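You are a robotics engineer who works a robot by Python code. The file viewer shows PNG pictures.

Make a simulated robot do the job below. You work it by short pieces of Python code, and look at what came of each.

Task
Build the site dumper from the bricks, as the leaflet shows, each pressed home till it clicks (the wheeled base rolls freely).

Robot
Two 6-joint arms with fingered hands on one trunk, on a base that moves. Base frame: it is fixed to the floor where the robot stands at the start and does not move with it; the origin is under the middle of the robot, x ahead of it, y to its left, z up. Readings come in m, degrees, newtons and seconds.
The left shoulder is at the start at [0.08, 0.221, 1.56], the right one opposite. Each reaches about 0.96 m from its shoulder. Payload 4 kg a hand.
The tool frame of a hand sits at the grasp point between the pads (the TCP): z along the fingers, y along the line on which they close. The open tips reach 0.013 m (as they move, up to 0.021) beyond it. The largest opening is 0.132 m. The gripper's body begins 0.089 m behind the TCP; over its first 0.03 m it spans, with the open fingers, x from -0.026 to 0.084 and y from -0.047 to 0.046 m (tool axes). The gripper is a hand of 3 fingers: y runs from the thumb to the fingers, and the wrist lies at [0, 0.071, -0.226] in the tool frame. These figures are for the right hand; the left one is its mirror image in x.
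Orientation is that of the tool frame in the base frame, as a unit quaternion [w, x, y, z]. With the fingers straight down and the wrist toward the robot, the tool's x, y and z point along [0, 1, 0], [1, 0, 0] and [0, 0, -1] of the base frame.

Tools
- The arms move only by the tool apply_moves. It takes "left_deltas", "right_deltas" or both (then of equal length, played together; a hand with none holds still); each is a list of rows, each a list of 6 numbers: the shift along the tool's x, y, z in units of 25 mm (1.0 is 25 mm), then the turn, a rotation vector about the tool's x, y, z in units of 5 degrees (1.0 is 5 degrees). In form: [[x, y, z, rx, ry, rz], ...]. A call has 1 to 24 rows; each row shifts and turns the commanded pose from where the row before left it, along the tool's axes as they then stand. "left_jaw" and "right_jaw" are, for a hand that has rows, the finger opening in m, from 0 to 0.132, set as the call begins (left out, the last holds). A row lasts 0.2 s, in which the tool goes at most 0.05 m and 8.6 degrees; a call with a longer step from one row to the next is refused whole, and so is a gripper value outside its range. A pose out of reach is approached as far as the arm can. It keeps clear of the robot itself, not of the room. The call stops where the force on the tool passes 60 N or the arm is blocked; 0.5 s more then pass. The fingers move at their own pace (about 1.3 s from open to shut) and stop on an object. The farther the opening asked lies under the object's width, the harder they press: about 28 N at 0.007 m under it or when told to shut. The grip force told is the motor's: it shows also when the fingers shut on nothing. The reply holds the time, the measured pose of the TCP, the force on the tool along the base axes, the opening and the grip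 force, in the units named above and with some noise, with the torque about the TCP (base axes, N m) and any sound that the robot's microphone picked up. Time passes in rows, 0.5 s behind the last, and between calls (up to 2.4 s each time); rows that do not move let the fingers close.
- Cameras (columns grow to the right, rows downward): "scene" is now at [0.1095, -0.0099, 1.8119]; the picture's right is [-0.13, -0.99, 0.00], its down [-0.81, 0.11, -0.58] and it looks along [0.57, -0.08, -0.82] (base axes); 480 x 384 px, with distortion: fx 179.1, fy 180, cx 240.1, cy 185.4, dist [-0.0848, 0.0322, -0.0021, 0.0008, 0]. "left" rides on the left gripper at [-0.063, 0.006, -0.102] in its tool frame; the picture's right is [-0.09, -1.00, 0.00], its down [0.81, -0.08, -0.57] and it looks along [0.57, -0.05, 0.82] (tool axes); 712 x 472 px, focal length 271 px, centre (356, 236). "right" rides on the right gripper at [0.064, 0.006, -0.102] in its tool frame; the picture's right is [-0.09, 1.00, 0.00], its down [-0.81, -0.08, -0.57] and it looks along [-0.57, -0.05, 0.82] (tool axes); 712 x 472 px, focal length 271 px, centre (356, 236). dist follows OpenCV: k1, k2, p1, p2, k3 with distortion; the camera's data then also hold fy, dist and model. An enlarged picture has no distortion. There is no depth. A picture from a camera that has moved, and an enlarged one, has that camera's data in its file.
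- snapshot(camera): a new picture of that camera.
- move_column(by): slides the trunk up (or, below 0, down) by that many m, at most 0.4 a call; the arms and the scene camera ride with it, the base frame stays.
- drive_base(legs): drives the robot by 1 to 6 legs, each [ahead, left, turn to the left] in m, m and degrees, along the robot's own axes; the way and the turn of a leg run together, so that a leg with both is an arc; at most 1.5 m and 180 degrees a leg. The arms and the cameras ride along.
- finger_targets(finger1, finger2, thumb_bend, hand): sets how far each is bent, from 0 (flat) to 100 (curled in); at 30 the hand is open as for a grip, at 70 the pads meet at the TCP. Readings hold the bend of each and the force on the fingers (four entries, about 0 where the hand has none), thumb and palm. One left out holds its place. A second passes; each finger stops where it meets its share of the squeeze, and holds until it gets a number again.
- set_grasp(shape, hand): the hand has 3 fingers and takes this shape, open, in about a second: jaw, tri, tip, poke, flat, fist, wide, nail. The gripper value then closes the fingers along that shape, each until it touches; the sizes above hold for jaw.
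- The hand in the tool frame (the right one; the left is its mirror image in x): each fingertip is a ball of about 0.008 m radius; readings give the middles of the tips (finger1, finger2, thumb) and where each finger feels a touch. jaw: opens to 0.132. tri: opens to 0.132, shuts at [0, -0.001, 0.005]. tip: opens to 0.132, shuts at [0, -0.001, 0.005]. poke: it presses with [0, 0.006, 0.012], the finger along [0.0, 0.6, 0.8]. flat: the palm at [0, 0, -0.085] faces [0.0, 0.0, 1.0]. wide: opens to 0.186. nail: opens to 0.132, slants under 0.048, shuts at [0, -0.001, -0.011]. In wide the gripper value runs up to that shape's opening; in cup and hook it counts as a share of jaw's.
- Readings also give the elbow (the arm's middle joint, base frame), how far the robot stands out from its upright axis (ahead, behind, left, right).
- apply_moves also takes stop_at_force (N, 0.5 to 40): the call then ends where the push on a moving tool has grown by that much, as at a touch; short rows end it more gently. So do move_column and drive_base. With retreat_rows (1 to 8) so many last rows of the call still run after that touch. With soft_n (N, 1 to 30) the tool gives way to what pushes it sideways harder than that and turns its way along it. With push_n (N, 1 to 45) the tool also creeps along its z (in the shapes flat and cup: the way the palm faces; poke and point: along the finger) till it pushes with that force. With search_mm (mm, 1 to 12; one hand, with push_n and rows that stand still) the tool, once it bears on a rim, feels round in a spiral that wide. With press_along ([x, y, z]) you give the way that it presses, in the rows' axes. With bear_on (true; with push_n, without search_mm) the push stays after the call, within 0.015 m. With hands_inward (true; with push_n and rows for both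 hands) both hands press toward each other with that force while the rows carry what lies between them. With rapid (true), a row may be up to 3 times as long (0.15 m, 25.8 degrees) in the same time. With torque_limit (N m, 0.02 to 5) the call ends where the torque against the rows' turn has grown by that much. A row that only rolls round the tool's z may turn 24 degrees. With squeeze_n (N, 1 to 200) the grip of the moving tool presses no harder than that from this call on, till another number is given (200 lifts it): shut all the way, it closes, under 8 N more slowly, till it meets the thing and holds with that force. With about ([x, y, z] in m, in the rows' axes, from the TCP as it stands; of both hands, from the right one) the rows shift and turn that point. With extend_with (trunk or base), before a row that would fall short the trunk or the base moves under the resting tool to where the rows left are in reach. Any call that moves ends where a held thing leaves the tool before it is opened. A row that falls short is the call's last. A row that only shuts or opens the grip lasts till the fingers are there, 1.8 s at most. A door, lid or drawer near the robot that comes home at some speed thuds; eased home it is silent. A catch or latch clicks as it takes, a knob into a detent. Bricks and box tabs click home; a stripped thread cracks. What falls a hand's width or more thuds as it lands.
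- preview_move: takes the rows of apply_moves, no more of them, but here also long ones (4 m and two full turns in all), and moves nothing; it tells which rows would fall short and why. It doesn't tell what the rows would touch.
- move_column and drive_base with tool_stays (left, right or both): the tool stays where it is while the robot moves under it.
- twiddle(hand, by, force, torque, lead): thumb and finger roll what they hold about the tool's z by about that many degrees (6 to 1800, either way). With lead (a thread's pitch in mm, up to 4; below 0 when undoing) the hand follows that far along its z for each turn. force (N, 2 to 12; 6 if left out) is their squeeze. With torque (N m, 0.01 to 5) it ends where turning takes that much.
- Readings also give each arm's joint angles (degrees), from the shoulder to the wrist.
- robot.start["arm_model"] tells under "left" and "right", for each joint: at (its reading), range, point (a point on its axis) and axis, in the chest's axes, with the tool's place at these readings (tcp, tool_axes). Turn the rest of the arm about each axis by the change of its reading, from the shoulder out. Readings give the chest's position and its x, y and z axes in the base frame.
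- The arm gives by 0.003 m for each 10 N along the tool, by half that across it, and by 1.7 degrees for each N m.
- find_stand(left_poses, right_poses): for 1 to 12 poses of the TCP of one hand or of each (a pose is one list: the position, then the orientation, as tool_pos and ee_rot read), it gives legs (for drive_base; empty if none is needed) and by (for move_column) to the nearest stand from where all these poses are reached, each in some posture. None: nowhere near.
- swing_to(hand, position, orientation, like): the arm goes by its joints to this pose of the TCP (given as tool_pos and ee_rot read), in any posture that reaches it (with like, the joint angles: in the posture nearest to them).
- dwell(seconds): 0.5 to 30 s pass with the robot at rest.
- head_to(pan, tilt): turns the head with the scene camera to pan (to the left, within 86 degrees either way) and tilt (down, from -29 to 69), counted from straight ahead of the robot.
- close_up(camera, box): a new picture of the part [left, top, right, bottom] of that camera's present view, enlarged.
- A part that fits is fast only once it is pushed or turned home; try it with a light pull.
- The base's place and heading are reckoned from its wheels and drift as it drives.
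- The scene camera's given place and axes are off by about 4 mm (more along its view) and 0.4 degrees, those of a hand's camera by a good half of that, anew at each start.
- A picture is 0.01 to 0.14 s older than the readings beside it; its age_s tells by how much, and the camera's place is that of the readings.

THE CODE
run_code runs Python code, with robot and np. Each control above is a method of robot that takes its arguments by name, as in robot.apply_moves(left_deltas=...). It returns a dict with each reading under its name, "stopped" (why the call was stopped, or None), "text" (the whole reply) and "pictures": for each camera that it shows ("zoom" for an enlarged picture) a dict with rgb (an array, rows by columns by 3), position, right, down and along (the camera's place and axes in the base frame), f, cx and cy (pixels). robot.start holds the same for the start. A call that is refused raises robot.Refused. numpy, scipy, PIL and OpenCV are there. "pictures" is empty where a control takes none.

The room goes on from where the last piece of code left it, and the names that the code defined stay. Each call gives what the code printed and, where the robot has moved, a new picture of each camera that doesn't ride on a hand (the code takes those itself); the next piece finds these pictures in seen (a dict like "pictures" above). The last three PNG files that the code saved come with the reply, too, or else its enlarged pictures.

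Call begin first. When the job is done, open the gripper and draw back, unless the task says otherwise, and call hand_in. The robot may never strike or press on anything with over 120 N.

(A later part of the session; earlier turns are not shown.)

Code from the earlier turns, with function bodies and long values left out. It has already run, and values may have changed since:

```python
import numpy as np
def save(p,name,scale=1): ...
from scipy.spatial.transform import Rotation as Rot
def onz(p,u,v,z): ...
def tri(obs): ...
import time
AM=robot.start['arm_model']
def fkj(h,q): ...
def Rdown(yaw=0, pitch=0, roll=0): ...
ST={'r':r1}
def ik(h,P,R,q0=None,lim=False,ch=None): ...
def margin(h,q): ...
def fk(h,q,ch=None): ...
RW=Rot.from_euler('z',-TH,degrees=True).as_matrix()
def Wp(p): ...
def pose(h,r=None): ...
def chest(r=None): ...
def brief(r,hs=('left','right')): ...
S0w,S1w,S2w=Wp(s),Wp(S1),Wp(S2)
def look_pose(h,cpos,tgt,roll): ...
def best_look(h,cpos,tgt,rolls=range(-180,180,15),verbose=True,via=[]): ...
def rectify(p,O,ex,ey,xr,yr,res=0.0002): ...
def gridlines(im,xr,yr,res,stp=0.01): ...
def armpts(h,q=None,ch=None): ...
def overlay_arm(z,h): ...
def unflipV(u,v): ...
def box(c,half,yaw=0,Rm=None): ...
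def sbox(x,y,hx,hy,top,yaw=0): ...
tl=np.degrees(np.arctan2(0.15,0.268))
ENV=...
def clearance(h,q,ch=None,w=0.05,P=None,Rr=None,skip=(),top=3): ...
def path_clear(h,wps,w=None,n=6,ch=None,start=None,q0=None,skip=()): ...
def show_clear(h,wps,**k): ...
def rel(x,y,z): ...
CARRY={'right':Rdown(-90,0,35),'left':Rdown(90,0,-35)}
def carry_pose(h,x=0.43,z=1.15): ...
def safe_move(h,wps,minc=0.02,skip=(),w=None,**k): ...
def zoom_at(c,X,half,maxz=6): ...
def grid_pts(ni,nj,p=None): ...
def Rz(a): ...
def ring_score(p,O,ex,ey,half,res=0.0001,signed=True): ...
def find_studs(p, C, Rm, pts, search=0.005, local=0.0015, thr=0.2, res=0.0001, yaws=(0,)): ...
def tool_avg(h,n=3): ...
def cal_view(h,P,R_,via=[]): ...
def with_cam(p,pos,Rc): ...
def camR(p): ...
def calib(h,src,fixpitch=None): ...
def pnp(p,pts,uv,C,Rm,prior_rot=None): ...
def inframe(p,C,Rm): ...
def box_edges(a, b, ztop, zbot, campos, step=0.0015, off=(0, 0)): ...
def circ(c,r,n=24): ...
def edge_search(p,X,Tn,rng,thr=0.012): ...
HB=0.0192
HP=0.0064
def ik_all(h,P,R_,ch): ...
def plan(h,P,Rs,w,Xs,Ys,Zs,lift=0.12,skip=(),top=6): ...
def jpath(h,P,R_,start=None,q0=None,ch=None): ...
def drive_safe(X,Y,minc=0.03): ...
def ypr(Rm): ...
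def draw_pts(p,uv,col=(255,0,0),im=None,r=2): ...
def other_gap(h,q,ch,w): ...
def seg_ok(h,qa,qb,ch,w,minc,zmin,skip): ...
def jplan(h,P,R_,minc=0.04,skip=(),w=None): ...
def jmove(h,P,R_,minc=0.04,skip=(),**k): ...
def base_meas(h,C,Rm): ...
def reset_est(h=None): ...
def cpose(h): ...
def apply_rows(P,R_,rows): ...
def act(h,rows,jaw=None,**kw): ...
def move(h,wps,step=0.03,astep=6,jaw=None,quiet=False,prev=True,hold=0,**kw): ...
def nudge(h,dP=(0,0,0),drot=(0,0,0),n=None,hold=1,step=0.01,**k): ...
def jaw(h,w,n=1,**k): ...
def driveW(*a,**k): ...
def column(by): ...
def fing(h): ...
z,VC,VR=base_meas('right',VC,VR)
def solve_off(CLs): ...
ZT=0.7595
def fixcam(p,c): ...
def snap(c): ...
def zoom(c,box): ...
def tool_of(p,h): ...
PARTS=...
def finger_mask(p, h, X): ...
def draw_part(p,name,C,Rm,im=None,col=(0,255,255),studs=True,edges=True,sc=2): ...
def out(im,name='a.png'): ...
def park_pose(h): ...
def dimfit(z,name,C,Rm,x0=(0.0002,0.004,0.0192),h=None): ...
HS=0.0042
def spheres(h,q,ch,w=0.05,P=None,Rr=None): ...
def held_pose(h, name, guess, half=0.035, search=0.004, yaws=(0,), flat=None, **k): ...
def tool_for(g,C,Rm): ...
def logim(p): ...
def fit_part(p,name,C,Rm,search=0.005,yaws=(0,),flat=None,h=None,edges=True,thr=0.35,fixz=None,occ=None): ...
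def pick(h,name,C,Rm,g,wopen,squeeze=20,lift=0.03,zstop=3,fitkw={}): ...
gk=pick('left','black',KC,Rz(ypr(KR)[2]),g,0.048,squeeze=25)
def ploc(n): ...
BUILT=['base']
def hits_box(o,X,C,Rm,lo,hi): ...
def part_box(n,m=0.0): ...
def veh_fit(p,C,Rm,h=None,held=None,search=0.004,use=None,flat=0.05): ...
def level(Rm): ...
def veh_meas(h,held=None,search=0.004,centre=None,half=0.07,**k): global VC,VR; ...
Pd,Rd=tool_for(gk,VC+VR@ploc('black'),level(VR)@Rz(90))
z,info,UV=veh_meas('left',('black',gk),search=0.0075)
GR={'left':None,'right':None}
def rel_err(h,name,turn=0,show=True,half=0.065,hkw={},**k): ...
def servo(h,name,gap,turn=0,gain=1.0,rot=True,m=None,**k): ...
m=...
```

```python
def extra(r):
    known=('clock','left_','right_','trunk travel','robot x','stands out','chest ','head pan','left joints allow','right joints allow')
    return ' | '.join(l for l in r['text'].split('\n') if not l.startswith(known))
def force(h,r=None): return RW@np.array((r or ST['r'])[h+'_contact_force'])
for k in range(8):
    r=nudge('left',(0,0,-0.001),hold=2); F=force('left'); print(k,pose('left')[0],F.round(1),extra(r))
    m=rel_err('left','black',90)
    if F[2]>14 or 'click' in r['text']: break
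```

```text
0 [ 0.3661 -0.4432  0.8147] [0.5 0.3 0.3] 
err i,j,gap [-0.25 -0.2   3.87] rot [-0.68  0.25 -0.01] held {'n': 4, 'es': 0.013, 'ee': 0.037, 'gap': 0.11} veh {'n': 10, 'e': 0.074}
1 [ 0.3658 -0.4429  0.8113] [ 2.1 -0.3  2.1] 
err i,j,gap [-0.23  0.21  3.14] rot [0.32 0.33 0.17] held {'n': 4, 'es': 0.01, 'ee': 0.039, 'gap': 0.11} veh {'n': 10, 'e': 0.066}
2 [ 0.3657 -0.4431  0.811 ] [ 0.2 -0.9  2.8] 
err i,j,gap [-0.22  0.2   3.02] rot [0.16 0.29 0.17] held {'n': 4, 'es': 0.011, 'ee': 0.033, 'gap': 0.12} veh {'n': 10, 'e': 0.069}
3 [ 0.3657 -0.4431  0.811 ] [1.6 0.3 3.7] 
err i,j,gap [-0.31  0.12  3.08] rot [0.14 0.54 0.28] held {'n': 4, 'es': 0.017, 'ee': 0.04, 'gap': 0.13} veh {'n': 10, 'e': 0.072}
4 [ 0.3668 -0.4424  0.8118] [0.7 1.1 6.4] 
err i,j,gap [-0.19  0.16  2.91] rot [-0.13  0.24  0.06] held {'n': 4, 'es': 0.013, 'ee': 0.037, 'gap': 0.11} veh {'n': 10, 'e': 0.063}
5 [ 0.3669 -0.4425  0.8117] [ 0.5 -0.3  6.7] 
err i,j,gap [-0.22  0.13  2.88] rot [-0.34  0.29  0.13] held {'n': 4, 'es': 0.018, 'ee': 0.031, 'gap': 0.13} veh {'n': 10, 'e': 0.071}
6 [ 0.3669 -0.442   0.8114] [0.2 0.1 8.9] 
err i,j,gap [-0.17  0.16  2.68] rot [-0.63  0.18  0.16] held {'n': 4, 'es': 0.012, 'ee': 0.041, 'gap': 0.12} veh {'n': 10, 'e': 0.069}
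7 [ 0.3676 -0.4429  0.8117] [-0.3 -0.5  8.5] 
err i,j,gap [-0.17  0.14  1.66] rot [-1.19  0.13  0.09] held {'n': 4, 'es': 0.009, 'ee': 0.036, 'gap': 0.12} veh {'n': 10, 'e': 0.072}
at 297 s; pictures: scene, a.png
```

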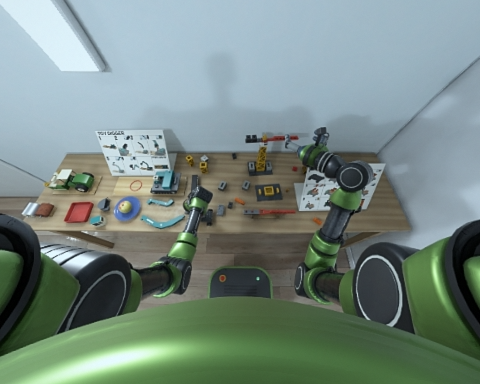

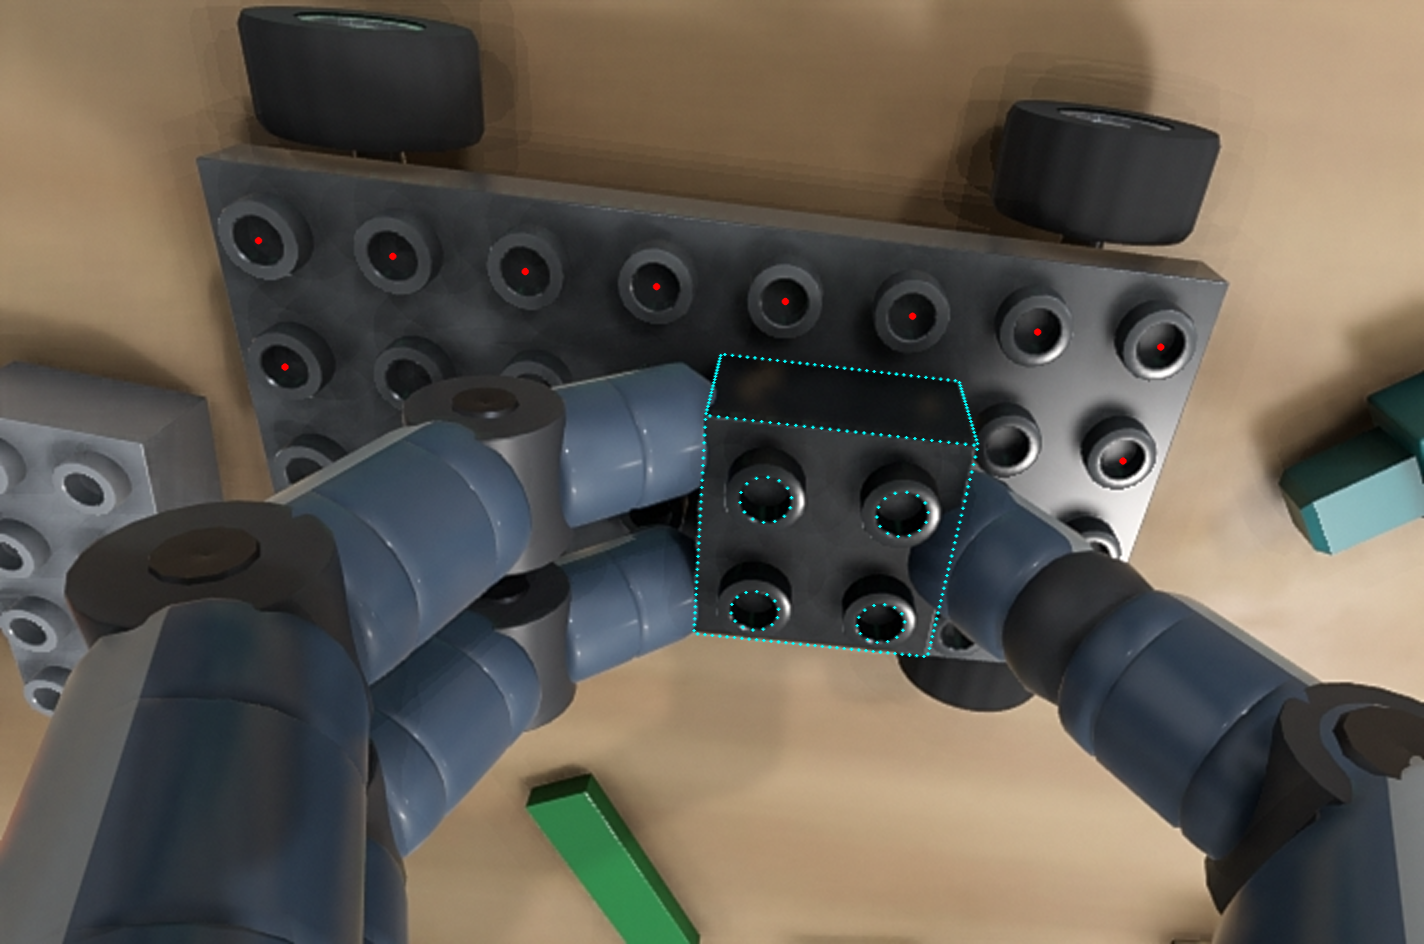

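```python
for k in range(8):
    r=nudge('left',(0,0,-0.001),hold=2); F=force('left'); print(k,pose('left')[0],F.round(1),extra(r))
    m=rel_err('left','black',90)
    if F[2]>20 or 'click' in r['text']: break
fing('left')
```

```text
0 [ 0.3676 -0.4418  0.8104] [-0.9  0.1  9.5] 
err i,j,gap [-0.17  0.08  0.52] rot [-1.29  0.37  0.2 ] held {'n': 4, 'es': 0.009, 'ee': 0.047, 'gap': 0.14} veh {'n': 10, 'e': 0.069}
1 [ 0.3673 -0.4421  0.8089] [-1.6  0.8 12.3] heard: click
err i,j,gap [-0.21  0.15 -0.14] rot [-0.67  0.11  0.15] held {'n': 4, 'es': 0.01, 'ee': 0.05, 'gap': 0.13} veh {'n': 10, 'e': 0.069}
   tips [[-0.0121, 0.0185, 0.0046], [0.0112, 0.0196, 0.0039], [0.0005, -0.0209, 0.003]] ff [13.0, 10.7, 0.0, 0.1, 23.6, 0.0] {'left_touch': [[-0.0114, 0.0122, 0.0039], [0.0124, 0.0122, 0.003], [0.0004, -0.0183, 0.0026]]}
at 298 s; pictures: scene, a.png
```

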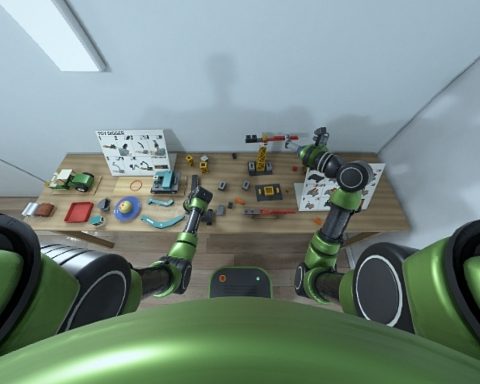

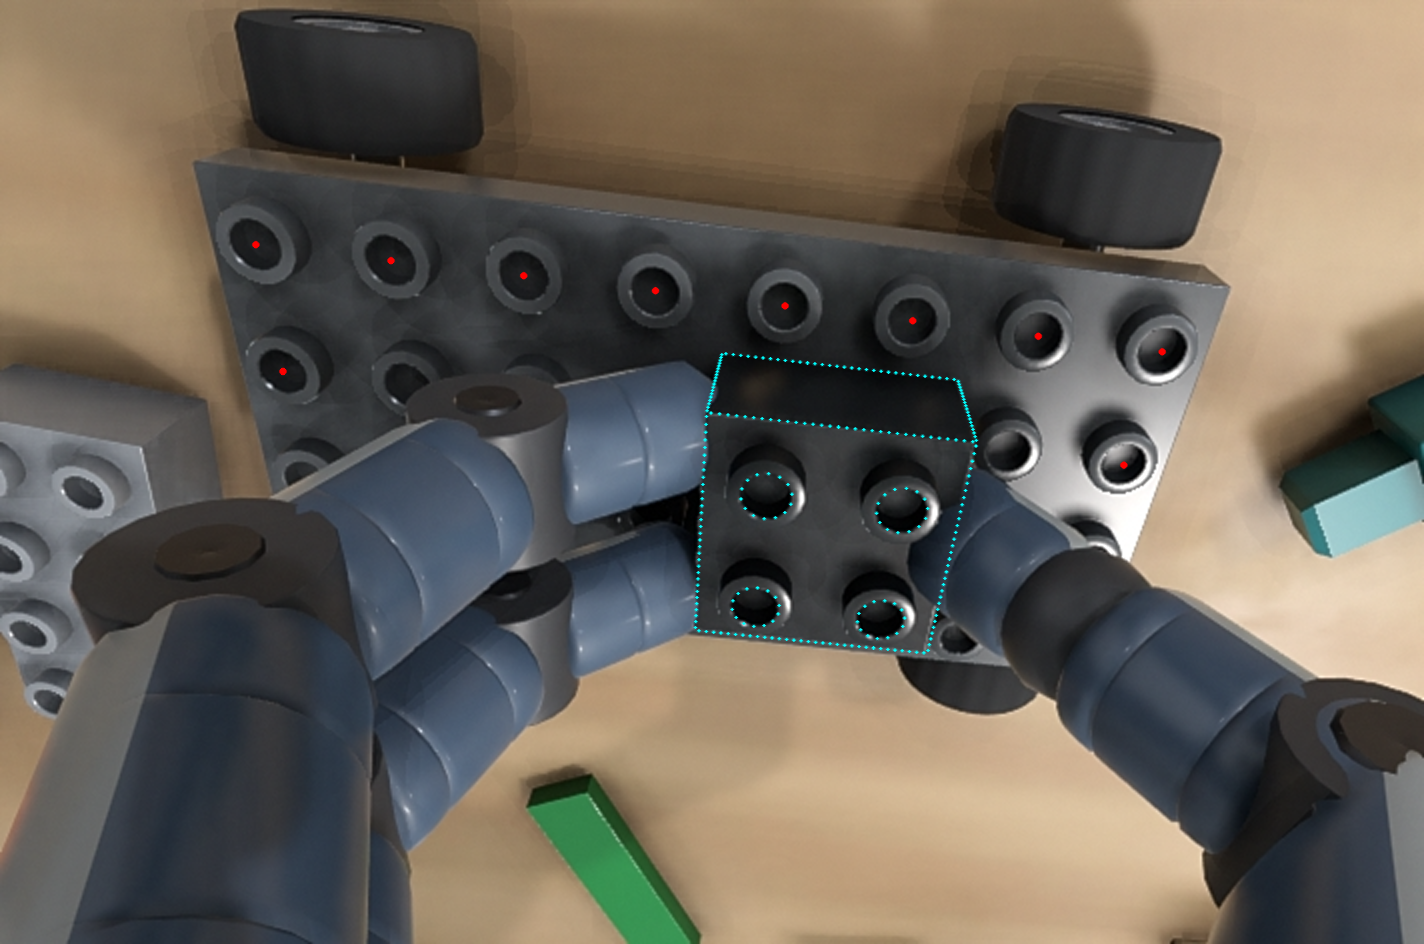

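```python
def release(h,wopen,lift=0.05):
    for k in range(14):
        F=force(h)
        if F[2]<2.0: break
        r=nudge(h,(0,0,float(np.clip(F[2]*0.00025,0.0008,0.003))),hold=1)
        if extra(r): print(extra(r))
    r=jaw(h,wopen,n=2); print('released',force(h).round(1),extra(r))
    r=nudge(h,(0,0,0.012),step=0.004,hold=0); r=nudge(h,(0,0,lift-0.012),step=0.012,hold=3); GR[h]=None; brief(r,(h,))
def seat(h,name,turn=0,search=0.006):
    z,info,UV=veh_meas(h,search=search,use=[b for b in BUILT if b!=name])
    C,Rm,i2=fit_part(z,name,VC+VR@ploc(name),VR,search=0.003,h=h,edges=(name=='tile'))
    print('vehicle',VC,ypr(VR),info,'| seat of',name,((VR.T@(C-VC)-ploc(name))*1000).round(2),ypr(VR.T@Rm),i2)
    out(draw_pts(z,(UV+0.5)*2-0.5,(255,0,0),draw_part(z,name,VC+VR@ploc(name),VR),3))
    ENV['veh']=sbox(VC[0],VC[1],0.065,0.047,VC[2],ypr(VR)[2])
    for b in BUILT[1:]:
        c=VC+VR@ploc(b); ENV['v_'+b]=sbox(c[0],c[1],PARTS[b][0]*.008,PARTS[b][1]*.008,c[2],ypr(VR)[2])
release('left',0.05,0.06); BUILT.append('black'); seat('left','black')
```

```text
released [ 0.5  0.4 -0.3] 
t=304.3 stop=None
 left P=[ 0.3663 -0.4416  0.8697] F=[ 0.3 -0.4 -0.5] M=[-0.03  0.01  0.  ] w=0.0497 g=0.1 q=[-7.3, -0.8, 0.0, 90.8, -38.5, -95.9, -83.6]
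vehicle [ 0.3665 -0.4559  0.7965] [  0.07  -0.1  -90.25] {'n': 18, 'e': 0.038} | seat of black [-0.11  0.29 -0.57] [ 0.97  0.95 -0.1 ] {'n': 4, 'es': 0.045, 'ee': -1, 'gap': 0.0}
at 304 s; pictures: scene, a.png
```

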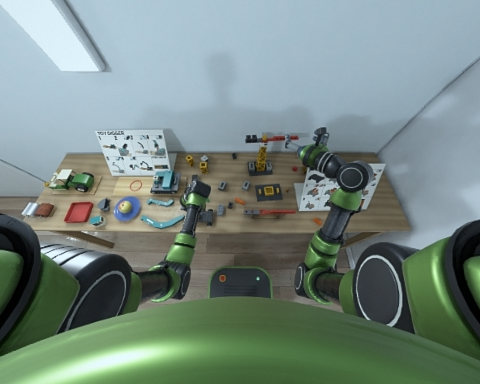

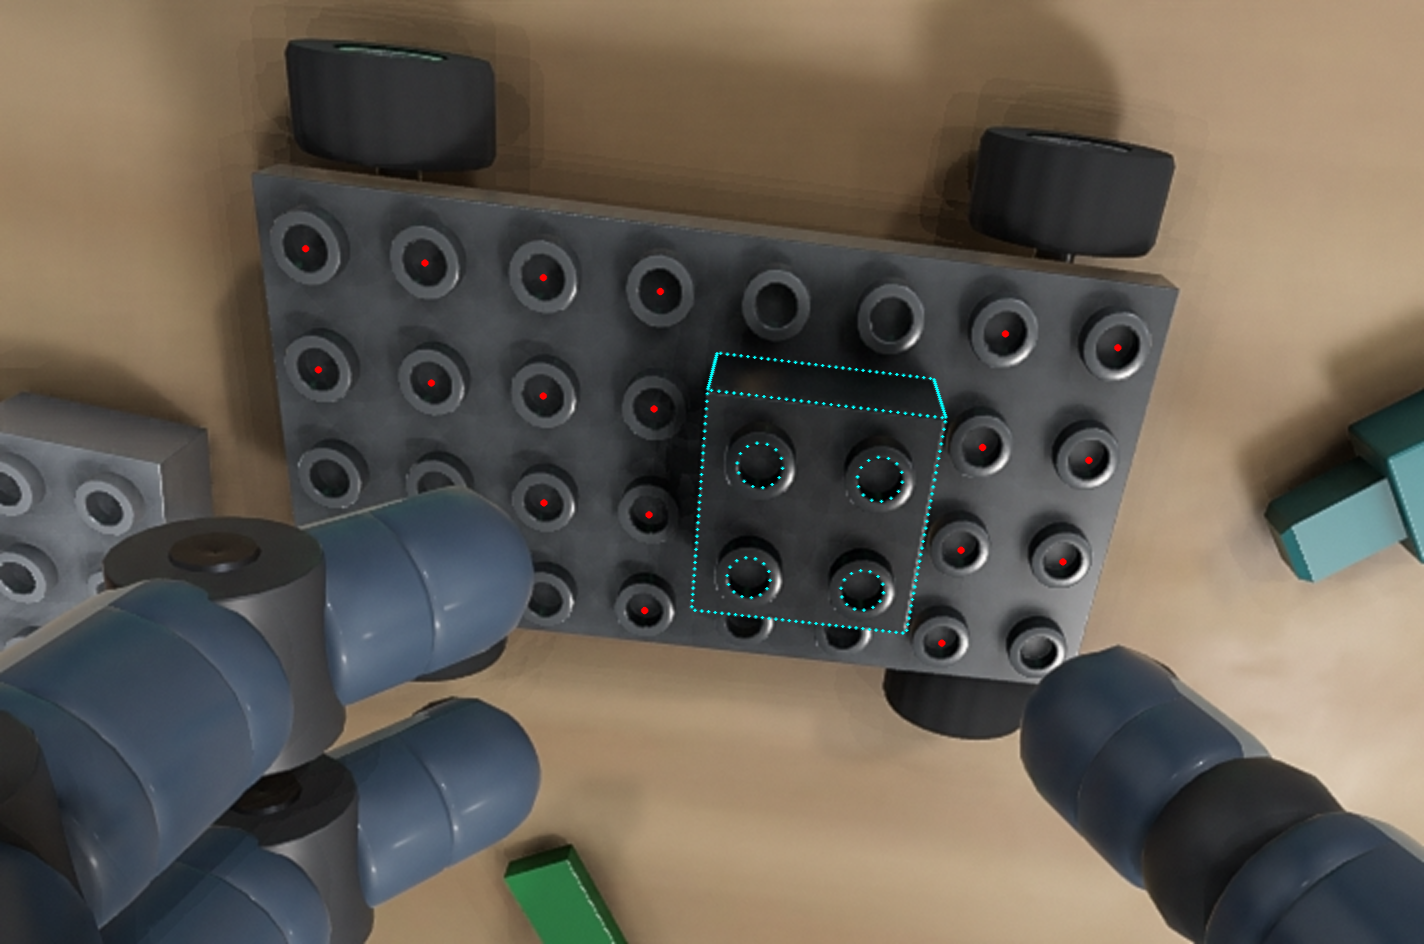

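```python
t0=time.time()
Rs={'%d/%d/%d'%(y,p_,t):Rdown(y,p_,t) for y in (163,-17) for p_,t in ((0,0),(0,4),(0,-4))}
for k in ('163/0/4','-17/0/4'): print(k,Rs[k][:,2])
plan('left',[0.71,-1.058,ZT+0.0135],Rs,0.046,(0.12,0.2),(-0.8,-0.9,-1.0,-1.1),(1.45,1.52),lift=0.08,top=8)
plan('right',[0.71,-1.058,ZT+0.0135],Rs,0.046,(0.12,0.2),(-0.5,-0.6,-0.9,-1.1),(1.45,1.52),lift=0.08,top=5)
print(time.time()-t0)
```

```text
163/0/4 [-0.0204 -0.0667 -0.9976]
-17/0/4 [ 0.0204  0.0667 -0.9976]
left ('163/0/0', (0.2, -0.9, 1.45), 26, [(0.006, 'leaflet', 'fore'), (0.009, 'jib', 'wrist')], [-44.0, 25.0, 0.0, 49.0, -27.0, -41.0, -137.0])
left ('163/0/4', (0.2, -0.9, 1.45), 25, [(0.001, 'jib', 'wrist'), (0.019, 'leaflet', 'fore')], [-43.0, 24.0, 0.0, 51.0, -21.0, -39.0, -140.0])
left ('163/0/4', (0.2, -1.0, 1.52), 15, [(0.001, 'jib', 'wrist'), (0.009, 'leaflet', 'fore')], [-33.0, 17.0, 0.0, 48.0, -16.0, -27.0, -150.0])
left ('163/0/4', (0.2, -1.0, 1.45), 12, [(0.001, 'jib', 'wrist'), (0.01, 'leaflet', 'fore')], [-33.0, 12.0, 0.0, 69.0, -11.0, -42.0, -157.0])
left ('163/0/0', (0.2, -1.0, 1.52), 18, [(-0.004, 'leaflet', 'fore'), (0.009, 'jib', 'wrist')], [-35.0, 18.0, 0.0, 46.0, -24.0, -29.0, -144.0])
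left ('163/0/0', (0.2, -1.0, 1.45), 14, [(-0.003, 'leaflet', 'fore'), (0.009, 'jib', 'wrist')], [-35.0, 12.0, 0.0, 68.0, -17.0, -43.0, -153.0])
left ('163/0/-4', (0.2, -0.9, 1.45), 27, [(-0.007, 'leaflet', 'fore'), (0.019, 'jib', 'wrist')], [-46.0, 27.0, 0.0, 46.0, -32.0, -43.0, -135.0])
left ('163/0/4', (0.12, -1.0, 1.45), 7, [(0.001, 'jib', 'wrist'), (0.003, 'leaflet', 'fore')], [-28.0, 25.0, 0.0, 49.0, -7.0, -34.0, -163.0])
right ('163/0/0', (0.2, -0.5, 1.45), 21, [(0.003, 'leaflet', 'fore'), (0.009, 'jib', 'wrist')], [41.0, 19.0, 0.0, 58.0, 22.0, -42.0, 144.0])
right ('163/0/4', (0.2, -0.5, 1.45), 20, [(0.001, 'jib', 'wrist'), (0.016, 'leaflet', 'fore')], [39.0, 18.0, 0.0, 60.0, 17.0, -40.0, 147.0])
right ('163/0/4', (0.2, -0.5, 1.52), 15, [(0.001, 'jib', 'wrist'), (0.015, 'leaflet', 'fore')], [39.0, 27.0, 0.0, 33.0, 28.0, -24.0, 134.0])
right ('163/0/0', (0.2, -0.5, 1.52), 11, [(0.004, 'leaflet', 'fore'), (0.009, 'jib', 'wrist')], [41.0, 29.0, 0.0, 29.0, 37.0, -25.0, 127.0])
right ('163/0/4', (0.12, -0.5, 1.45), 14, [(0.001, 'jib', 'wrist'), (0.009, 'leaflet', 'fore')], [34.0, 34.0, 0.0, 34.0, 16.0, -30.0, 151.0])
55.303367614746094
at 304 s; pictures: none, as the robot has not moved
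```

```python
Rs={'%d/%d/%d'%(y,p_,t):Rdown(y,p_,t) for y in (-17,) for p_,t in ((0,0),(0,-3))}
plan('right',[0.71,-1.058,ZT+0.0135],Rs,0.046,(0.2,0.25),(-0.9,-1.0,-1.1,-1.2),(1.43,1.46,1.49),lift=0.0,top=8)
jmove('left',*park_pose('left'))
drive_safe(0.15,-1.0)
P,Rt=look_pose('right',[0.68,-1.16,1.25],[0.70,-1.16,0.75],0)
jmove('right',P,Rt,hold=3)
M1=snap('right'); save(M1,'a.png',2)
P,Rt=look_pose('right',[0.72,-1.33,1.20],[0.70,-1.2,0.75],0)
jmove('right',P,Rt,hold=3)
M2=snap('right'); save(M2,'b.png',2)
```

```text
right ('-17/0/0', (0.25, -1.1, 1.49), 13, [(0.008, 'jib', 'wrist'), (0.023, 'wall', 'wrist')], [-28.0, 31.0, 0.0, 31.0, 27.0, -93.0, 39.0])
right ('-17/0/0', (0.2, -0.9, 1.49), 13, [(0.008, 'jib', 'wrist'), (0.021, 'leaflet', 'elbow')], [-5.0, 28.0, 0.0, 36.0, 14.0, -102.0, 20.0])
right ('-17/0/0', (0.25, -1.2, 1.43), 11, [(0.008, 'jib', 'wrist'), (0.022, 'wall', 'wrist')], [-37.0, 39.0, 0.0, 29.0, 32.0, -93.0, 49.0])
right ('-17/0/0', (0.2, -1.1, 1.43), 14, [(0.002, 'leaflet', 'elbow'), (0.008, 'jib', 'wrist')], [-26.0, 35.0, 0.0, 35.0, 26.0, -101.0, 41.0])
right ('-17/0/0', (0.25, -1.1, 1.46), 14, [(0.001, 'leaflet', 'elbow'), (0.008, 'jib', 'wrist')], [-28.0, 26.0, 0.0, 45.0, 28.0, -101.0, 43.0])
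right ('-17/0/0', (0.25, -1.0, 1.49), 12, [(0.003, 'leaflet', 'elbow'), (0.008, 'jib', 'wrist')], [-17.0, 20.0, 0.0, 49.0, 22.0, -103.0, 33.0])
right ('-17/0/-3', (0.25, -1.1, 1.46), 14, [(0.0, 'jib', 'wrist'), (0.009, 'leaflet', 'elbow')], [-29.0, 29.0, 0.0, 41.0, 26.0, -101.0, 45.0])
right ('-17/0/-3', (0.2, -0.9, 1.49), 13, [(0.0, 'jib', 'wrist'), (0.019, 'wall', 'wrist')], [-6.0, 30.0, 0.0, 33.0, 13.0, -102.0, 22.0])
t=313.2 stop=None
 left P=[ 0.4719 -0.4766  1.3032] F=[ 0.4 -0.8 -0.9] M=[ 0.01  0.01 -0.02] w=0.0500 g=0.0 q=[14.0, -0.4, 0.0, 142.8, 55.2, -85.4, 69.3]
base [0.8634, -0.5313, 49.1] un [1.0013 0.1552] None
baseW [ 0.155  -1.0019 -0.5   ]
t=318.7 stop=None
 right P=[ 0.6869 -1.1594  1.1285] F=[ 0.7 -0.4  0.4] M=[-0.01  0.01  0.01] w=0.0840 g=0.0 q=[0.8, -1.6, 0.0, 129.3, 40.8, -94.2, 85.2]
t=321.3 stop=None
 right P=[ 0.722  -1.2985  1.0877] F=[0.1 1.  0. ] M=[ 0.05 -0.03  0.  ] w=0.0840 g=0.0 q=[27.1, 8.6, 0.0, 106.3, 65.0, -103.9, 72.9]
at 321 s; pictures: scene, a.png, b.png
```

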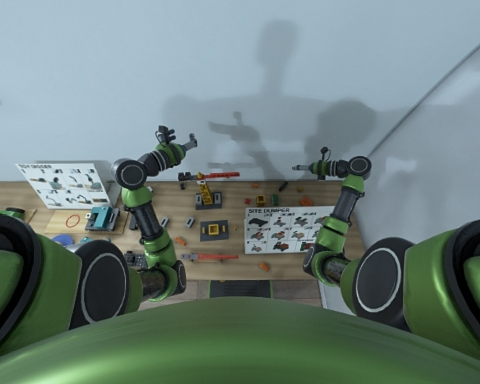

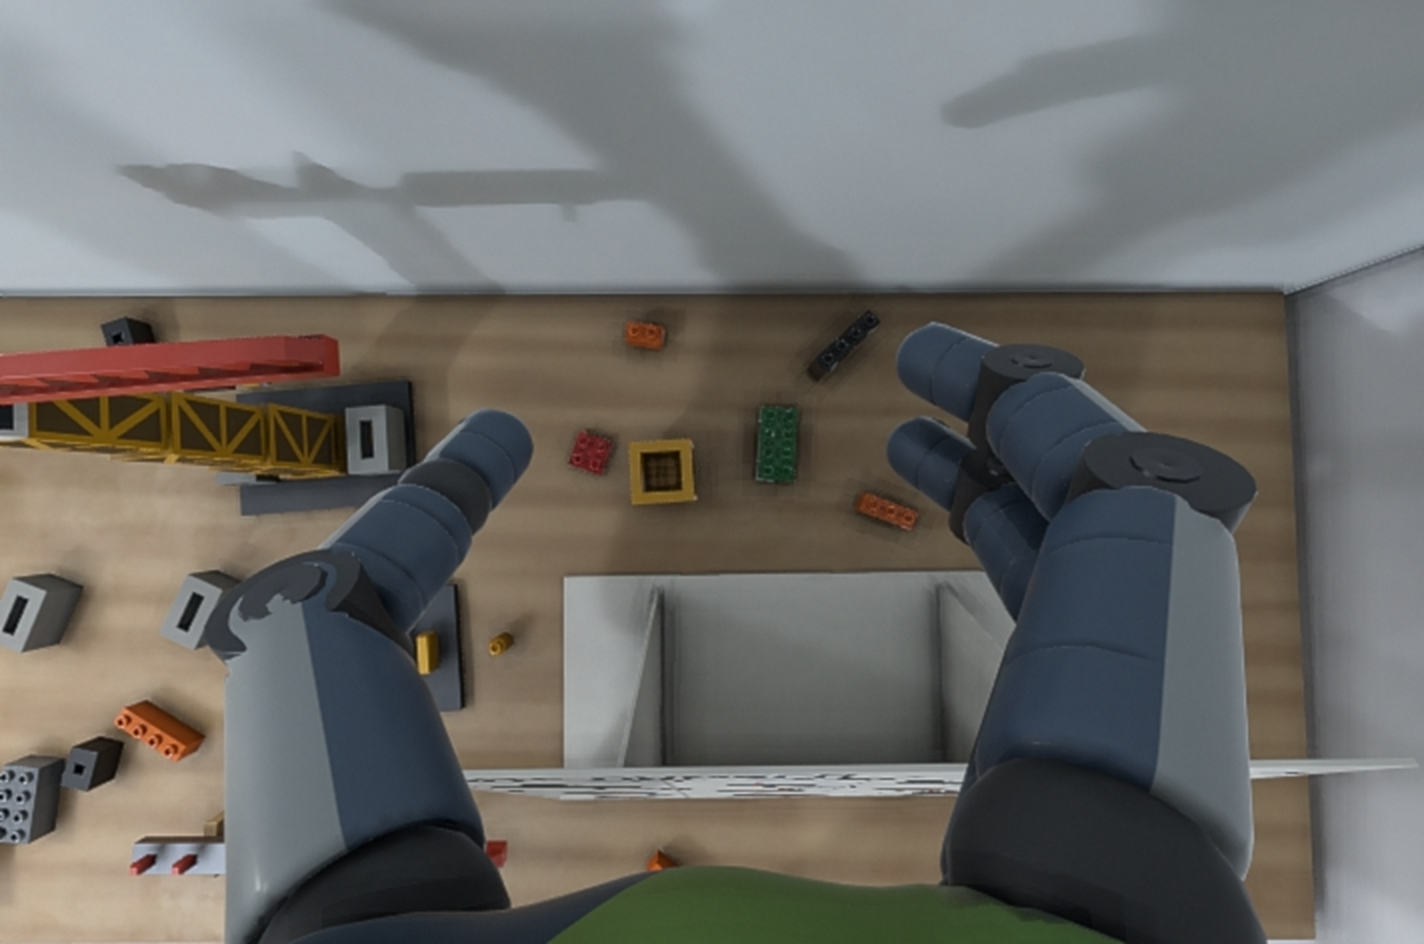

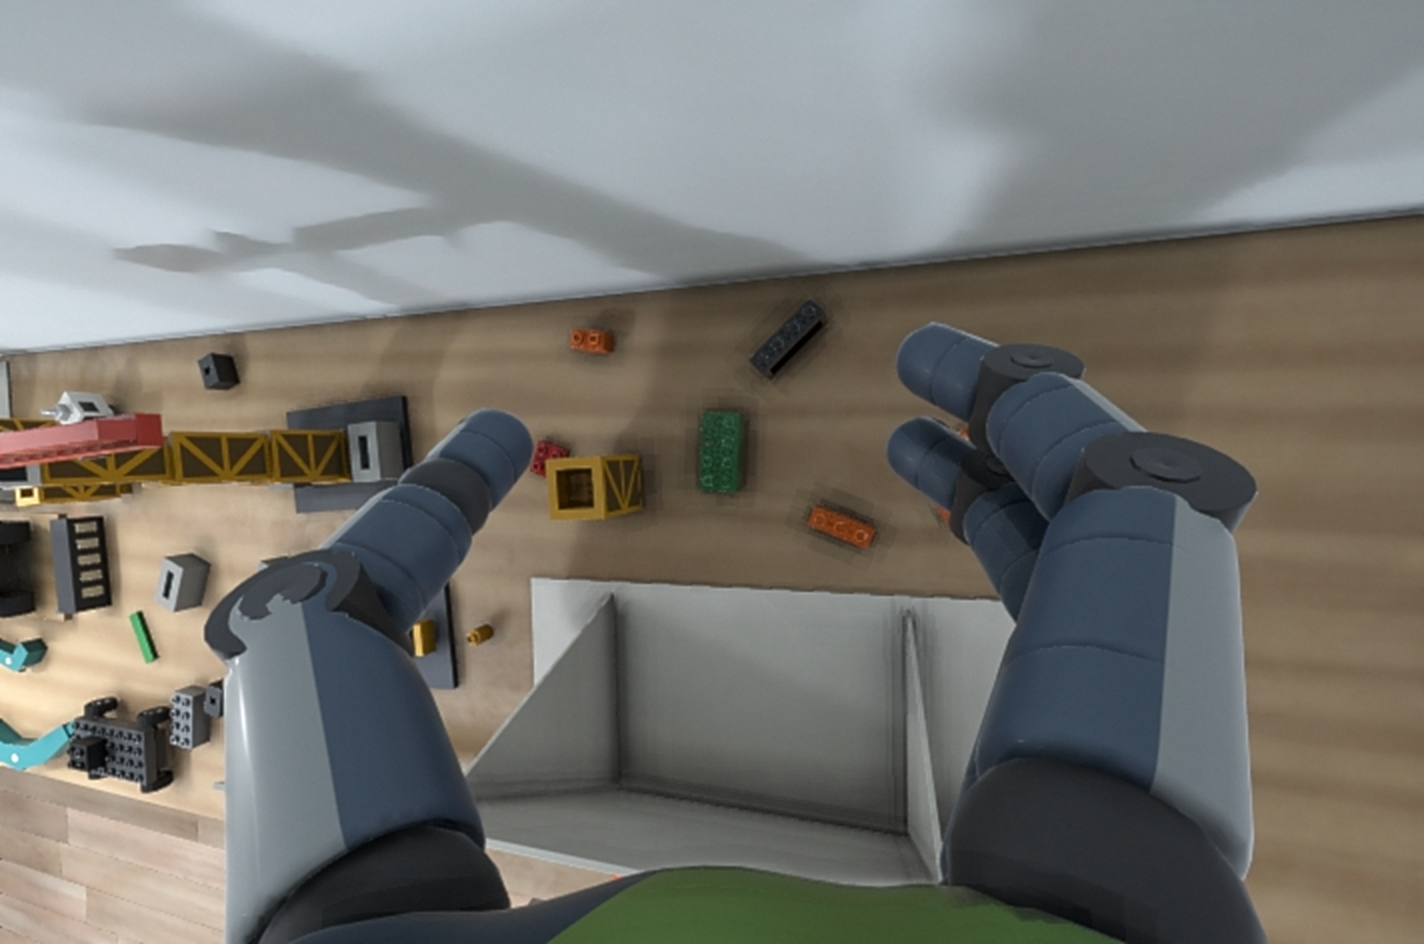

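```python
T2=lambda a,b:tri([(M1,a[0]/2,a[1]/2),(M2,b[0]/2,b[1]/2)])
print('jib end back',T2((338,337),(160,414)),'front',T2((338,376),(161,444)))
print('lat0',T2((629,443),(546,460)),T2((693,439),(603,456)),T2((632,503),(551,519)),T2((695,501),(606,519)))
print('stand',T2((564,577),(531,578)),'gusset foot',T2((657,587),(612,593)),T2((937,586),(906,610)))
for u in (500,800,1100,1410): print('leaf top',onz(M1,u/2,(770-(u-500)*11/910)/2,1.024))
print('leaf TR',tri([(M1,1416/2,763/2),(S2w,759/2.5,442/2.5)]))
print('red',onz(M1,591/2,452/2,ZT+HP+HS),'o12',onz(M1,644/2,333/2,ZT+HB+HS),'green',onz(M1,778/2,443/2,ZT+HB+HS),'o13',onz(M1,889/2,511/2,ZT+HB+HS),'win',onz(M1,845/2,343/2,ZT+2*HB+HS),'round',onz(M1,495/2,648/2,ZT+HB+HS))
print('back edge',onz(M1,600/2,294/2,ZT),onz(M1,1250/2,292/2,ZT),'b2 edge',onz(M1,458/2,585/2,ZT),onz(M1,465/2,708/2,ZT))
zj=zoom('right',[30,170,170,262]); save(zj,'a.png',1.5)
zs=zoom('scene',[200,155,290,227]); save(zs,'b.png',2)
```

```text
jib end back (array([ 0.7394, -1.0033,  1.0253]), [0.0008347248888911058, 0.0008347248888911602]) front (array([ 0.724 , -1.0031,  1.025 ]), [0.00016143440273566053, 0.0001614344027354555])
lat0 (array([ 0.7124, -1.0973,  0.8422]), [0.0001927343936635519, 0.00019273439366368188]) (array([ 0.7153, -1.1456,  0.843 ]), [0.00024051436011008584, 0.00024051436010979826]) (array([ 0.6672, -1.0995,  0.8407]), [0.00021026583340061884, 0.00021026583340040127]) (array([ 0.6687, -1.1471,  0.8428]), [0.00017802056309567272, 0.00017802056309586552])
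stand (array([ 0.6   , -1.0282,  0.7649]), [0.00041005646744883426, 0.00041005646744863775]) gusset foot (array([ 0.5906, -1.1107,  0.7627]), [0.0005134296108034429, 0.0005134296108032608]) (array([ 0.5913, -1.3625,  0.7574]), [0.00037072357769835296, 0.00037072357769818936])
leaf top [ 0.5614 -1.0732  1.024 ]
leaf top [ 0.5628 -1.196   1.024 ]
leaf top [ 0.5642 -1.3187  1.024 ]
leaf top [ 0.5656 -1.4454  1.024 ]
leaf TR (array([ 0.5603, -1.4616,  1.0161]), [0.0025400692423072926, 0.002540069242307593])
red [ 0.7114 -1.0524  0.7701] o12 [ 0.8144 -1.1006  0.7829] green [ 0.7181 -1.2169  0.7829] o13 [ 0.6593 -1.312   0.7829] win [ 0.8    -1.271   0.8021] round [ 0.5431 -0.9747  0.7829]
back edge [ 0.8577 -1.0571  0.7595] [ 0.8588 -1.6534  0.7595] b2 edge [ 0.5925 -0.9313  0.7595] [ 0.4837 -0.9395  0.7595]
at 321 s; pictures: a.png, b.png
```

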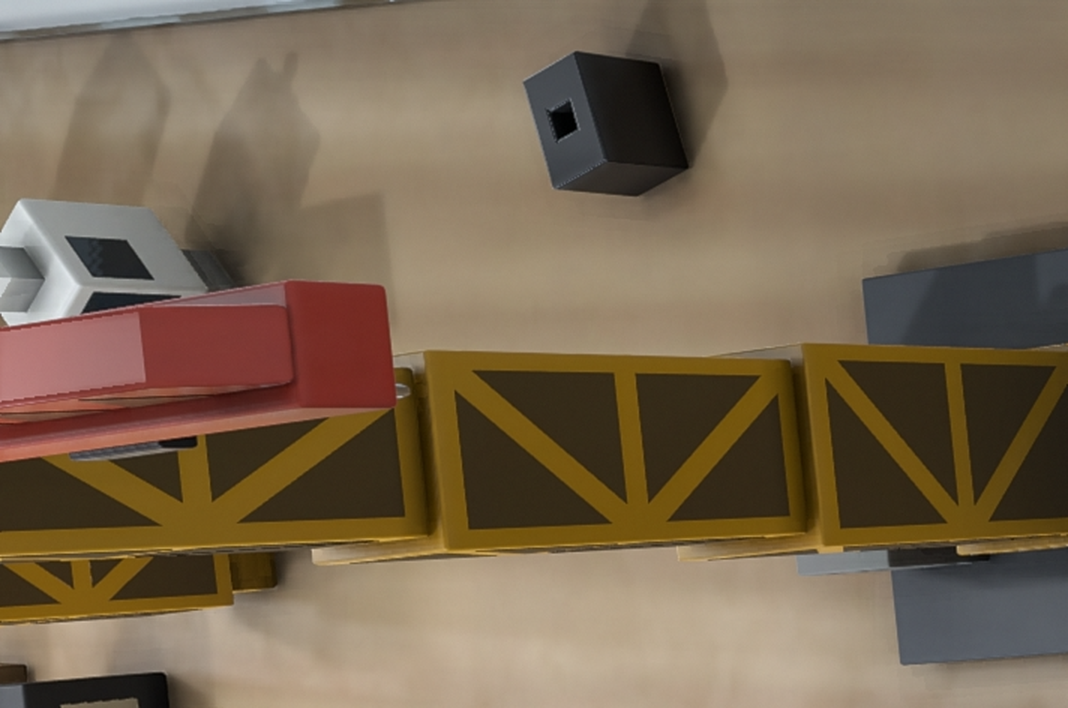

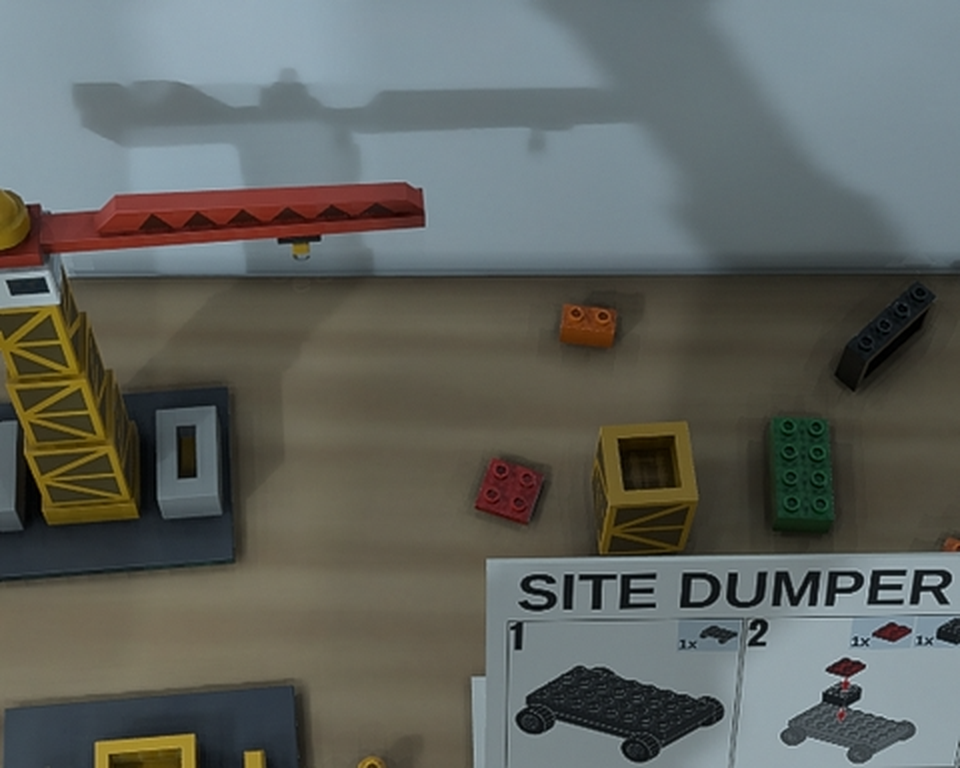

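```python
ENV['jib']=box([0.724,-0.853,1.025],[0.011,0.150,0.018],3); ENV['cwj']=box([0.72,-0.745,1.025],[0.02,0.035,0.025]); ENV['hook']=box([0.729,-0.952,0.995],[0.008,0.012,0.02])
ENV['lat0']=sbox(0.691,-1.1225,0.025,0.025,0.843,3); ENV['tower']=sbox(0.72,-0.82,0.028,0.028,1.085)
ENV['leaflet']=box([0.487,-1.246,0.889],[0.005,0.218,0.154],Rm=Rot.from_euler('y',tl,degrees=True).as_matrix())
ENV['gus1']=box([0.555,-1.111,0.85],[0.004,0.004,0.10],Rm=Rot.from_euler('y',-20,degrees=True).as_matrix());ENV['gus2']=box([0.555,-1.363,0.85],[0.004,0.004,0.10],Rm=Rot.from_euler('y',-20,degrees=True).as_matrix())
ENV['stand']=sbox(0.505,-1.245,0.097,0.218,0.765); ENV['cone']=sbox(0.787,-1.382,0.014,0.014,0.81); ENV['b2']=sbox(0.533,-0.86,0.056,0.078,0.79,4)
ENV['green']=sbox(0.718,-1.217,0.032,0.016,0.783); ENV['win']=sbox(0.80,-1.271,0.032,0.008,0.803,-48); ENV['o12']=sbox(0.814,-1.10,0.008,0.016,0.783); ENV['o13b']=sbox(0.659,-1.312,0.008,0.024,0.783,-20); ENV['round']=sbox(0.543,-0.975,0.008,0.008,0.783)
zr=zoom_at('scene',np.array([0.711,-1.052,0.77]),0.03)
def zrange(h,xy,R_,ch,w,zs,skip=()):
    o=[];q=None
    for zz in zs:
        q=ik_all(h,np.array([xy[0],xy[1],zz]),R_,ch)
        o.append(None if q is None else (round(min(margin(h,q),q[3]-10)),clearance(h,q,ch,w,skip=skip,top=1)[0]))
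    return o
for X in (0.17,0.2,0.23):
  for Y in (-0.9,-1.0,-1.1):
    for Z_ in (1.48,1.51,1.54):
        o=zrange('right',(0.7114,-1.0524),Rdown(-17,0,3),(np.array([X,Y,Z_]),np.eye(3)),0.046,(0.773,0.81))
        if o[0] and o[0][0]>3: print(X,Y,Z_,o)
```

```text
0.17 -0.9 1.48 [(12, (0.023, 'lat0', 'finger')), (5, (0.024, 'wall', 'wrist'))]
0.2 -0.9 1.48 [(10, (0.007, 'leaflet', 'elbow')), (1, (0.01, 'leaflet', 'elbow'))]
0.2 -0.9 1.51 [(13, (0.023, 'lat0', 'finger')), (8, (0.024, 'wall', 'wrist'))]
0.2 -1.0 1.48 [(17, (0.022, 'leaflet', 'elbow')), (7, (0.018, 'leaflet', 'elbow'))]
0.23 -0.9 1.48 [(6, (-0.009, 'leaflet', 'elbow')), (-1, (-0.001, 'leaflet', 'elbow'))]
0.23 -0.9 1.51 [(14, (0.021, 'leaflet', 'elbow')), (5, (0.022, 'leaflet', 'elbow'))]
0.23 -0.9 1.54 [(10, (0.023, 'lat0', 'finger')), (12, (0.024, 'wall', 'wrist'))]
0.23 -1.0 1.48 [(12, (0.0, 'leaflet', 'elbow')), (4, (0.004, 'leaflet', 'elbow'))]
0.23 -1.0 1.51 [(20, (0.023, 'lat0', 'finger')), (10, (0.024, 'wall', 'wrist'))]
0.23 -1.1 1.48 [(17, (0.023, 'lat0', 'finger')), (13, (0.024, 'wall', 'wrist'))]
at 321 s; pictures: 510_zoom.png
```

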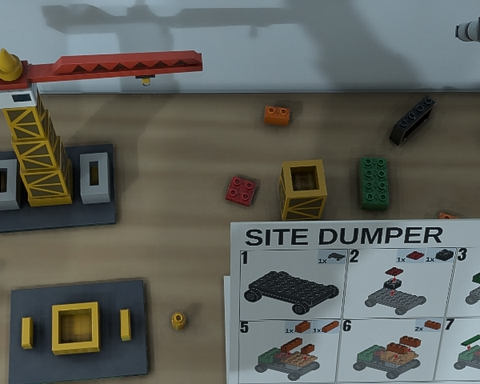

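```python
def env_arrays(skip=()):
    ks=[k for k in ENV if k not in skip]; return ks,np.array([ENV[k][0] for k in ks]),np.array([ENV[k][1] for k in ks]),np.array([ENV[k][2] for k in ks])
def hand_spheres(h,w,held=None):
    sx=1 if h=='right' else -1; S_=[];nm=[]
    def cap(a,b,r0,r1,n,name):
        a=np.array(a)*[sx,1,1];b=np.array(b)*[sx,1,1]
        for t in np.linspace(0,1,n): S_.append(np.r_[a+(b-a)*t,r0+(r1-r0)*t]); nm.append(name)
    cap((0,0.035,-0.183),(0,0,-0.14),.038,.038,3,'hand');cap((0,-.02,-.112),(0,.02,-.112),.03,.03,3,'palm');cap((.066,.006,-.105),(.04,.006,-.115),.022,.015,2,'cam');cap((-.032,0,-.108),(-.032,0,-.13),.014,.014,2,'sidebox')
    t=w/2+0.008; kn=0.046+(w-0.016)*0.33; mid=t+0.013-(w-0.016)*0.12
    for x,sg in ((0,-1),(0.012,1),(-0.012,1)):
        cap((x,sg*t,.0045),(x,sg*mid,-.011),.008,.009,3,'tip');cap((x,sg*mid,-.011),(x,sg*kn,-.04),.009,.012,4,'finger');cap((x,sg*kn,-.04),(x,sg*.03,-.1),.012,.012,4,'finger')
    if held:
        n,g=held; ni,nj,H=PARTS[n]
        for c in grid_pts(ni,nj):
            for zz in np.arange(0.008,H+HS,0.012): S_.append(np.r_[g[0]+g[1]@(c-[0,0,zz]),0.012]);nm.append('tip')
    return np.array(S_),nm
class Coll:
    def __init__(s,h,w=None,skip=(),ch=None):
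        s.h=h;s.ch=ch or chest(); s.w=ST['r'][h+'_grip_width'] if w is None else w
        s.ks,s.c,s.hf,s.R=env_arrays(skip); s.H,nm=hand_spheres(h,s.w,GR[h]); s.nm=['upper']*6+['elbow']*3+['fore']*8+['wrist']+nm
        o='left' if h=='right' else 'right'; s.O,_=spheres(o,ST['r'][o+'_joint angles'],s.ch,ST['r'][o+'_grip_width'])
        s.rad=np.r_[np.linspace(.07,.06,6),np.linspace(.06,.052,3),np.linspace(.048,.045,8),.06,s.H[:,3]]
    def __call__(s,q,detail=False):
        p,Rr,J,pts=fkj(s.h,q); c,C=s.ch
        X=np.vstack([np.linspace(pts[1],pts[2],6),np.linspace(pts[2],pts[3],3),np.linspace(pts[3],pts[4],8),pts[4],p+s.H[:,:3]@Rr.T])
        own=(X[17:,0]-s.rad[17:]).min()-0.16
        X=X@C.T+c; d=np.abs(np.einsum('bsk,bkj->bsj',X[None]-s.c[:,None],s.R))-s.hf[:,None]
        dist=np.linalg.norm(np.maximum(d,0),axis=2)+np.minimum(d.max(2),0)-s.rad
        og=(np.linalg.norm(X[:,None]-s.O[None,:,:3],axis=2)-s.rad[:,None]-s.O[None,:,3]).min()-0.01
        if detail:
            b,i=np.unravel_index(np.argmin(dist),dist.shape); return round(float(dist.min()),3),s.ks[b],s.nm[i],round(float(og),3),round(float(own),3)
        return min(dist.min(),og,own)
def rrt(h,qa,qb,cf,mc,iters=2500,seed=0):
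    rg=np.array(AM[h]['range'])+[3,-3]; rg[2]=0; rg[3,0]=14; rg[5,1]=-12; rnd=np.random.default_rng(seed); Wt=np.array([1,1,0,.7,.35,.5,.3])
    def free(a,b):
        n=max(1,int(np.abs((b-a)*Wt).max()/1.0)+1)
        return all(cf(a+(b-a)*t)>=mc for t in (np.arange(n,0,-1)/n))
    if free(qa,qb): return [qa,qb]
    T=[([qa],[-1]),([qb],[-1])]
    for it in range(iters):
        A,B=T[it%2],T[1-it%2]
        base=A[0][rnd.integers(len(A[0]))] if rnd.random()<0.7 else qa+(qb-qa)*rnd.random()
        qs=np.clip(base+rnd.normal(0,1,7)/np.maximum(Wt,.3)*rnd.choice([2,5,12]),rg[:,0],rg[:,1])
        i=int(np.argmin(np.linalg.norm((np.array(A[0])-qs)*Wt,axis=1))); d=qs-A[0][i]; n=np.linalg.norm(d*Wt)
        qn=A[0][i]+d*min(1,6/max(n,1e-6))
        if not free(A[0][i],qn): continue
        A[0].append(qn);A[1].append(i)
        j=int(np.argmin(np.linalg.norm((np.array(B[0])-qn)*Wt,axis=1)))
        while True:
            d=qn-B[0][j]; n=np.linalg.norm(d*Wt); qm=B[0][j]+d*min(1,5/max(n,1e-6))
            if not free(B[0][j],qm): break
            B[0].append(qm);B[1].append(j);j=len(B[0])-1
            if n<=5:
                def tr(T_,k):
                    o=[]
                    while k>=0:o.append(T_[0][k]);k=T_[1][k]
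                    return o
                path=tr(T[0],len(T[0][0])-1)[::-1]+tr(T[1],len(T[1][0])-1)[1:]
                o=[path[0]];k=0
                while k<len(path)-1:
                    for m in range(len(path)-1,k,-1):
                        if m==k+1 or free(path[k],path[m]): break
                    o.append(path[m]);k=m
                return o
    return None
def route_wps(h,route,P,R_,step=0.02,ch=None):
    ch=ch or chest(); dense=[]
    for a,b in zip(route[:-1],route[1:]):
        n=max(2,int(np.abs(b-a).max()/0.8)+1); dense+=[fk(h,a+(b-a)*t,ch)+(t==1,) for t in np.linspace(0,1,n+1)[1:]]
    wps=[];Pl,Rl=cpose(h)
    for k,(p_,r_,end) in enumerate(dense[:-1]):
        pn,rn,_=dense[k+1]
        if end or np.linalg.norm(pn-Pl)>step or np.degrees(Rot.from_matrix(Rl.T@rn).magnitude())>4.5: wps.append((p_,r_));Pl,Rl=p_,r_
        if end: wps.append((p_,r_))
    wps.append((np.array(P,float),R_)); return wps
def rplan(h,P,R_,minc=0.04,w=None,skip=()):
    cf=Coll(h,w,skip); qa,e=ik(h,*cpose(h)); qb=ik_all(h,np.array(P),R_,chest())
    if qb is None or margin(h,qb)<2: raise RuntimeError('goal unreachable %s'%qb)
    mc=min(minc,cf(qa)-0.004,cf(qb)-0.004)
    if mc<0.011: raise RuntimeError('end too close %s %s'%(cf(qa,True),cf(qb,True)))
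    route=rrt(h,qa,qb,cf,mc)
    if route is None: raise RuntimeError('no route at %.3f'%mc)
    print('route',len(route),'min clearance %.3f'%mc,[fk(h,q)[0].round(3).tolist() for q in route[1:-1]])
    return route_wps(h,route,P,R_)
def rmove(h,P,R_,minc=0.04,w=None,skip=(),**k):
    if 'jaw' in k and w is None: w=max(k['jaw'],ST['r'][h+'_grip_width'])
    return move(h,rplan(h,P,R_,minc,w,skip),**k)
rmove('right',rel(0.45,-0.22,1.2),CARRY['right'],jaw=0.046)
drive_safe(0.22,-1.0); print(chest()[0])
Rr_=Rdown(-17,0,3); cf=Coll('right')
for zz in (0.773,0.80,0.82,0.84):
    q=ik_all('right',np.array([0.7114,-1.0524,zz]),Rr_,chest()); print(zz,q,cf(q,True) if q is not None else None)
```

```text
Traceback (most recent call last):
  File "code69", line 89, in <module>
    rmove('right',rel(0.45,-0.22,1.2),CARRY['right'],jaw=0.046)
    ~~~~~^^^^^^^^^^^^^^^^^^^^^^^^^^^^^^^^^^^^^^^^^^^^^^^^^^^^^^
  File "code69", line 88, in rmove
    return move(h,rplan(h,P,R_,minc,w,skip),**k)
                  ~~~~~^^^^^^^^^^^^^^^^^^^^
  File "code69", line 79, in rplan
    if qb is None or margin(h,qb)<2: raise RuntimeError('goal unreachable %s'%qb)
                                     ^^^^^^^^^^^^^^^^^^^^^^^^^^^^^^^^^^^^^^^^^^^^
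RuntimeError: goal unreachable [  14.6696   -2.3024    0.      145.3967   51.8417 -110.5831   95.2783]
at 321 s; pictures: none, as the robot has not moved
```

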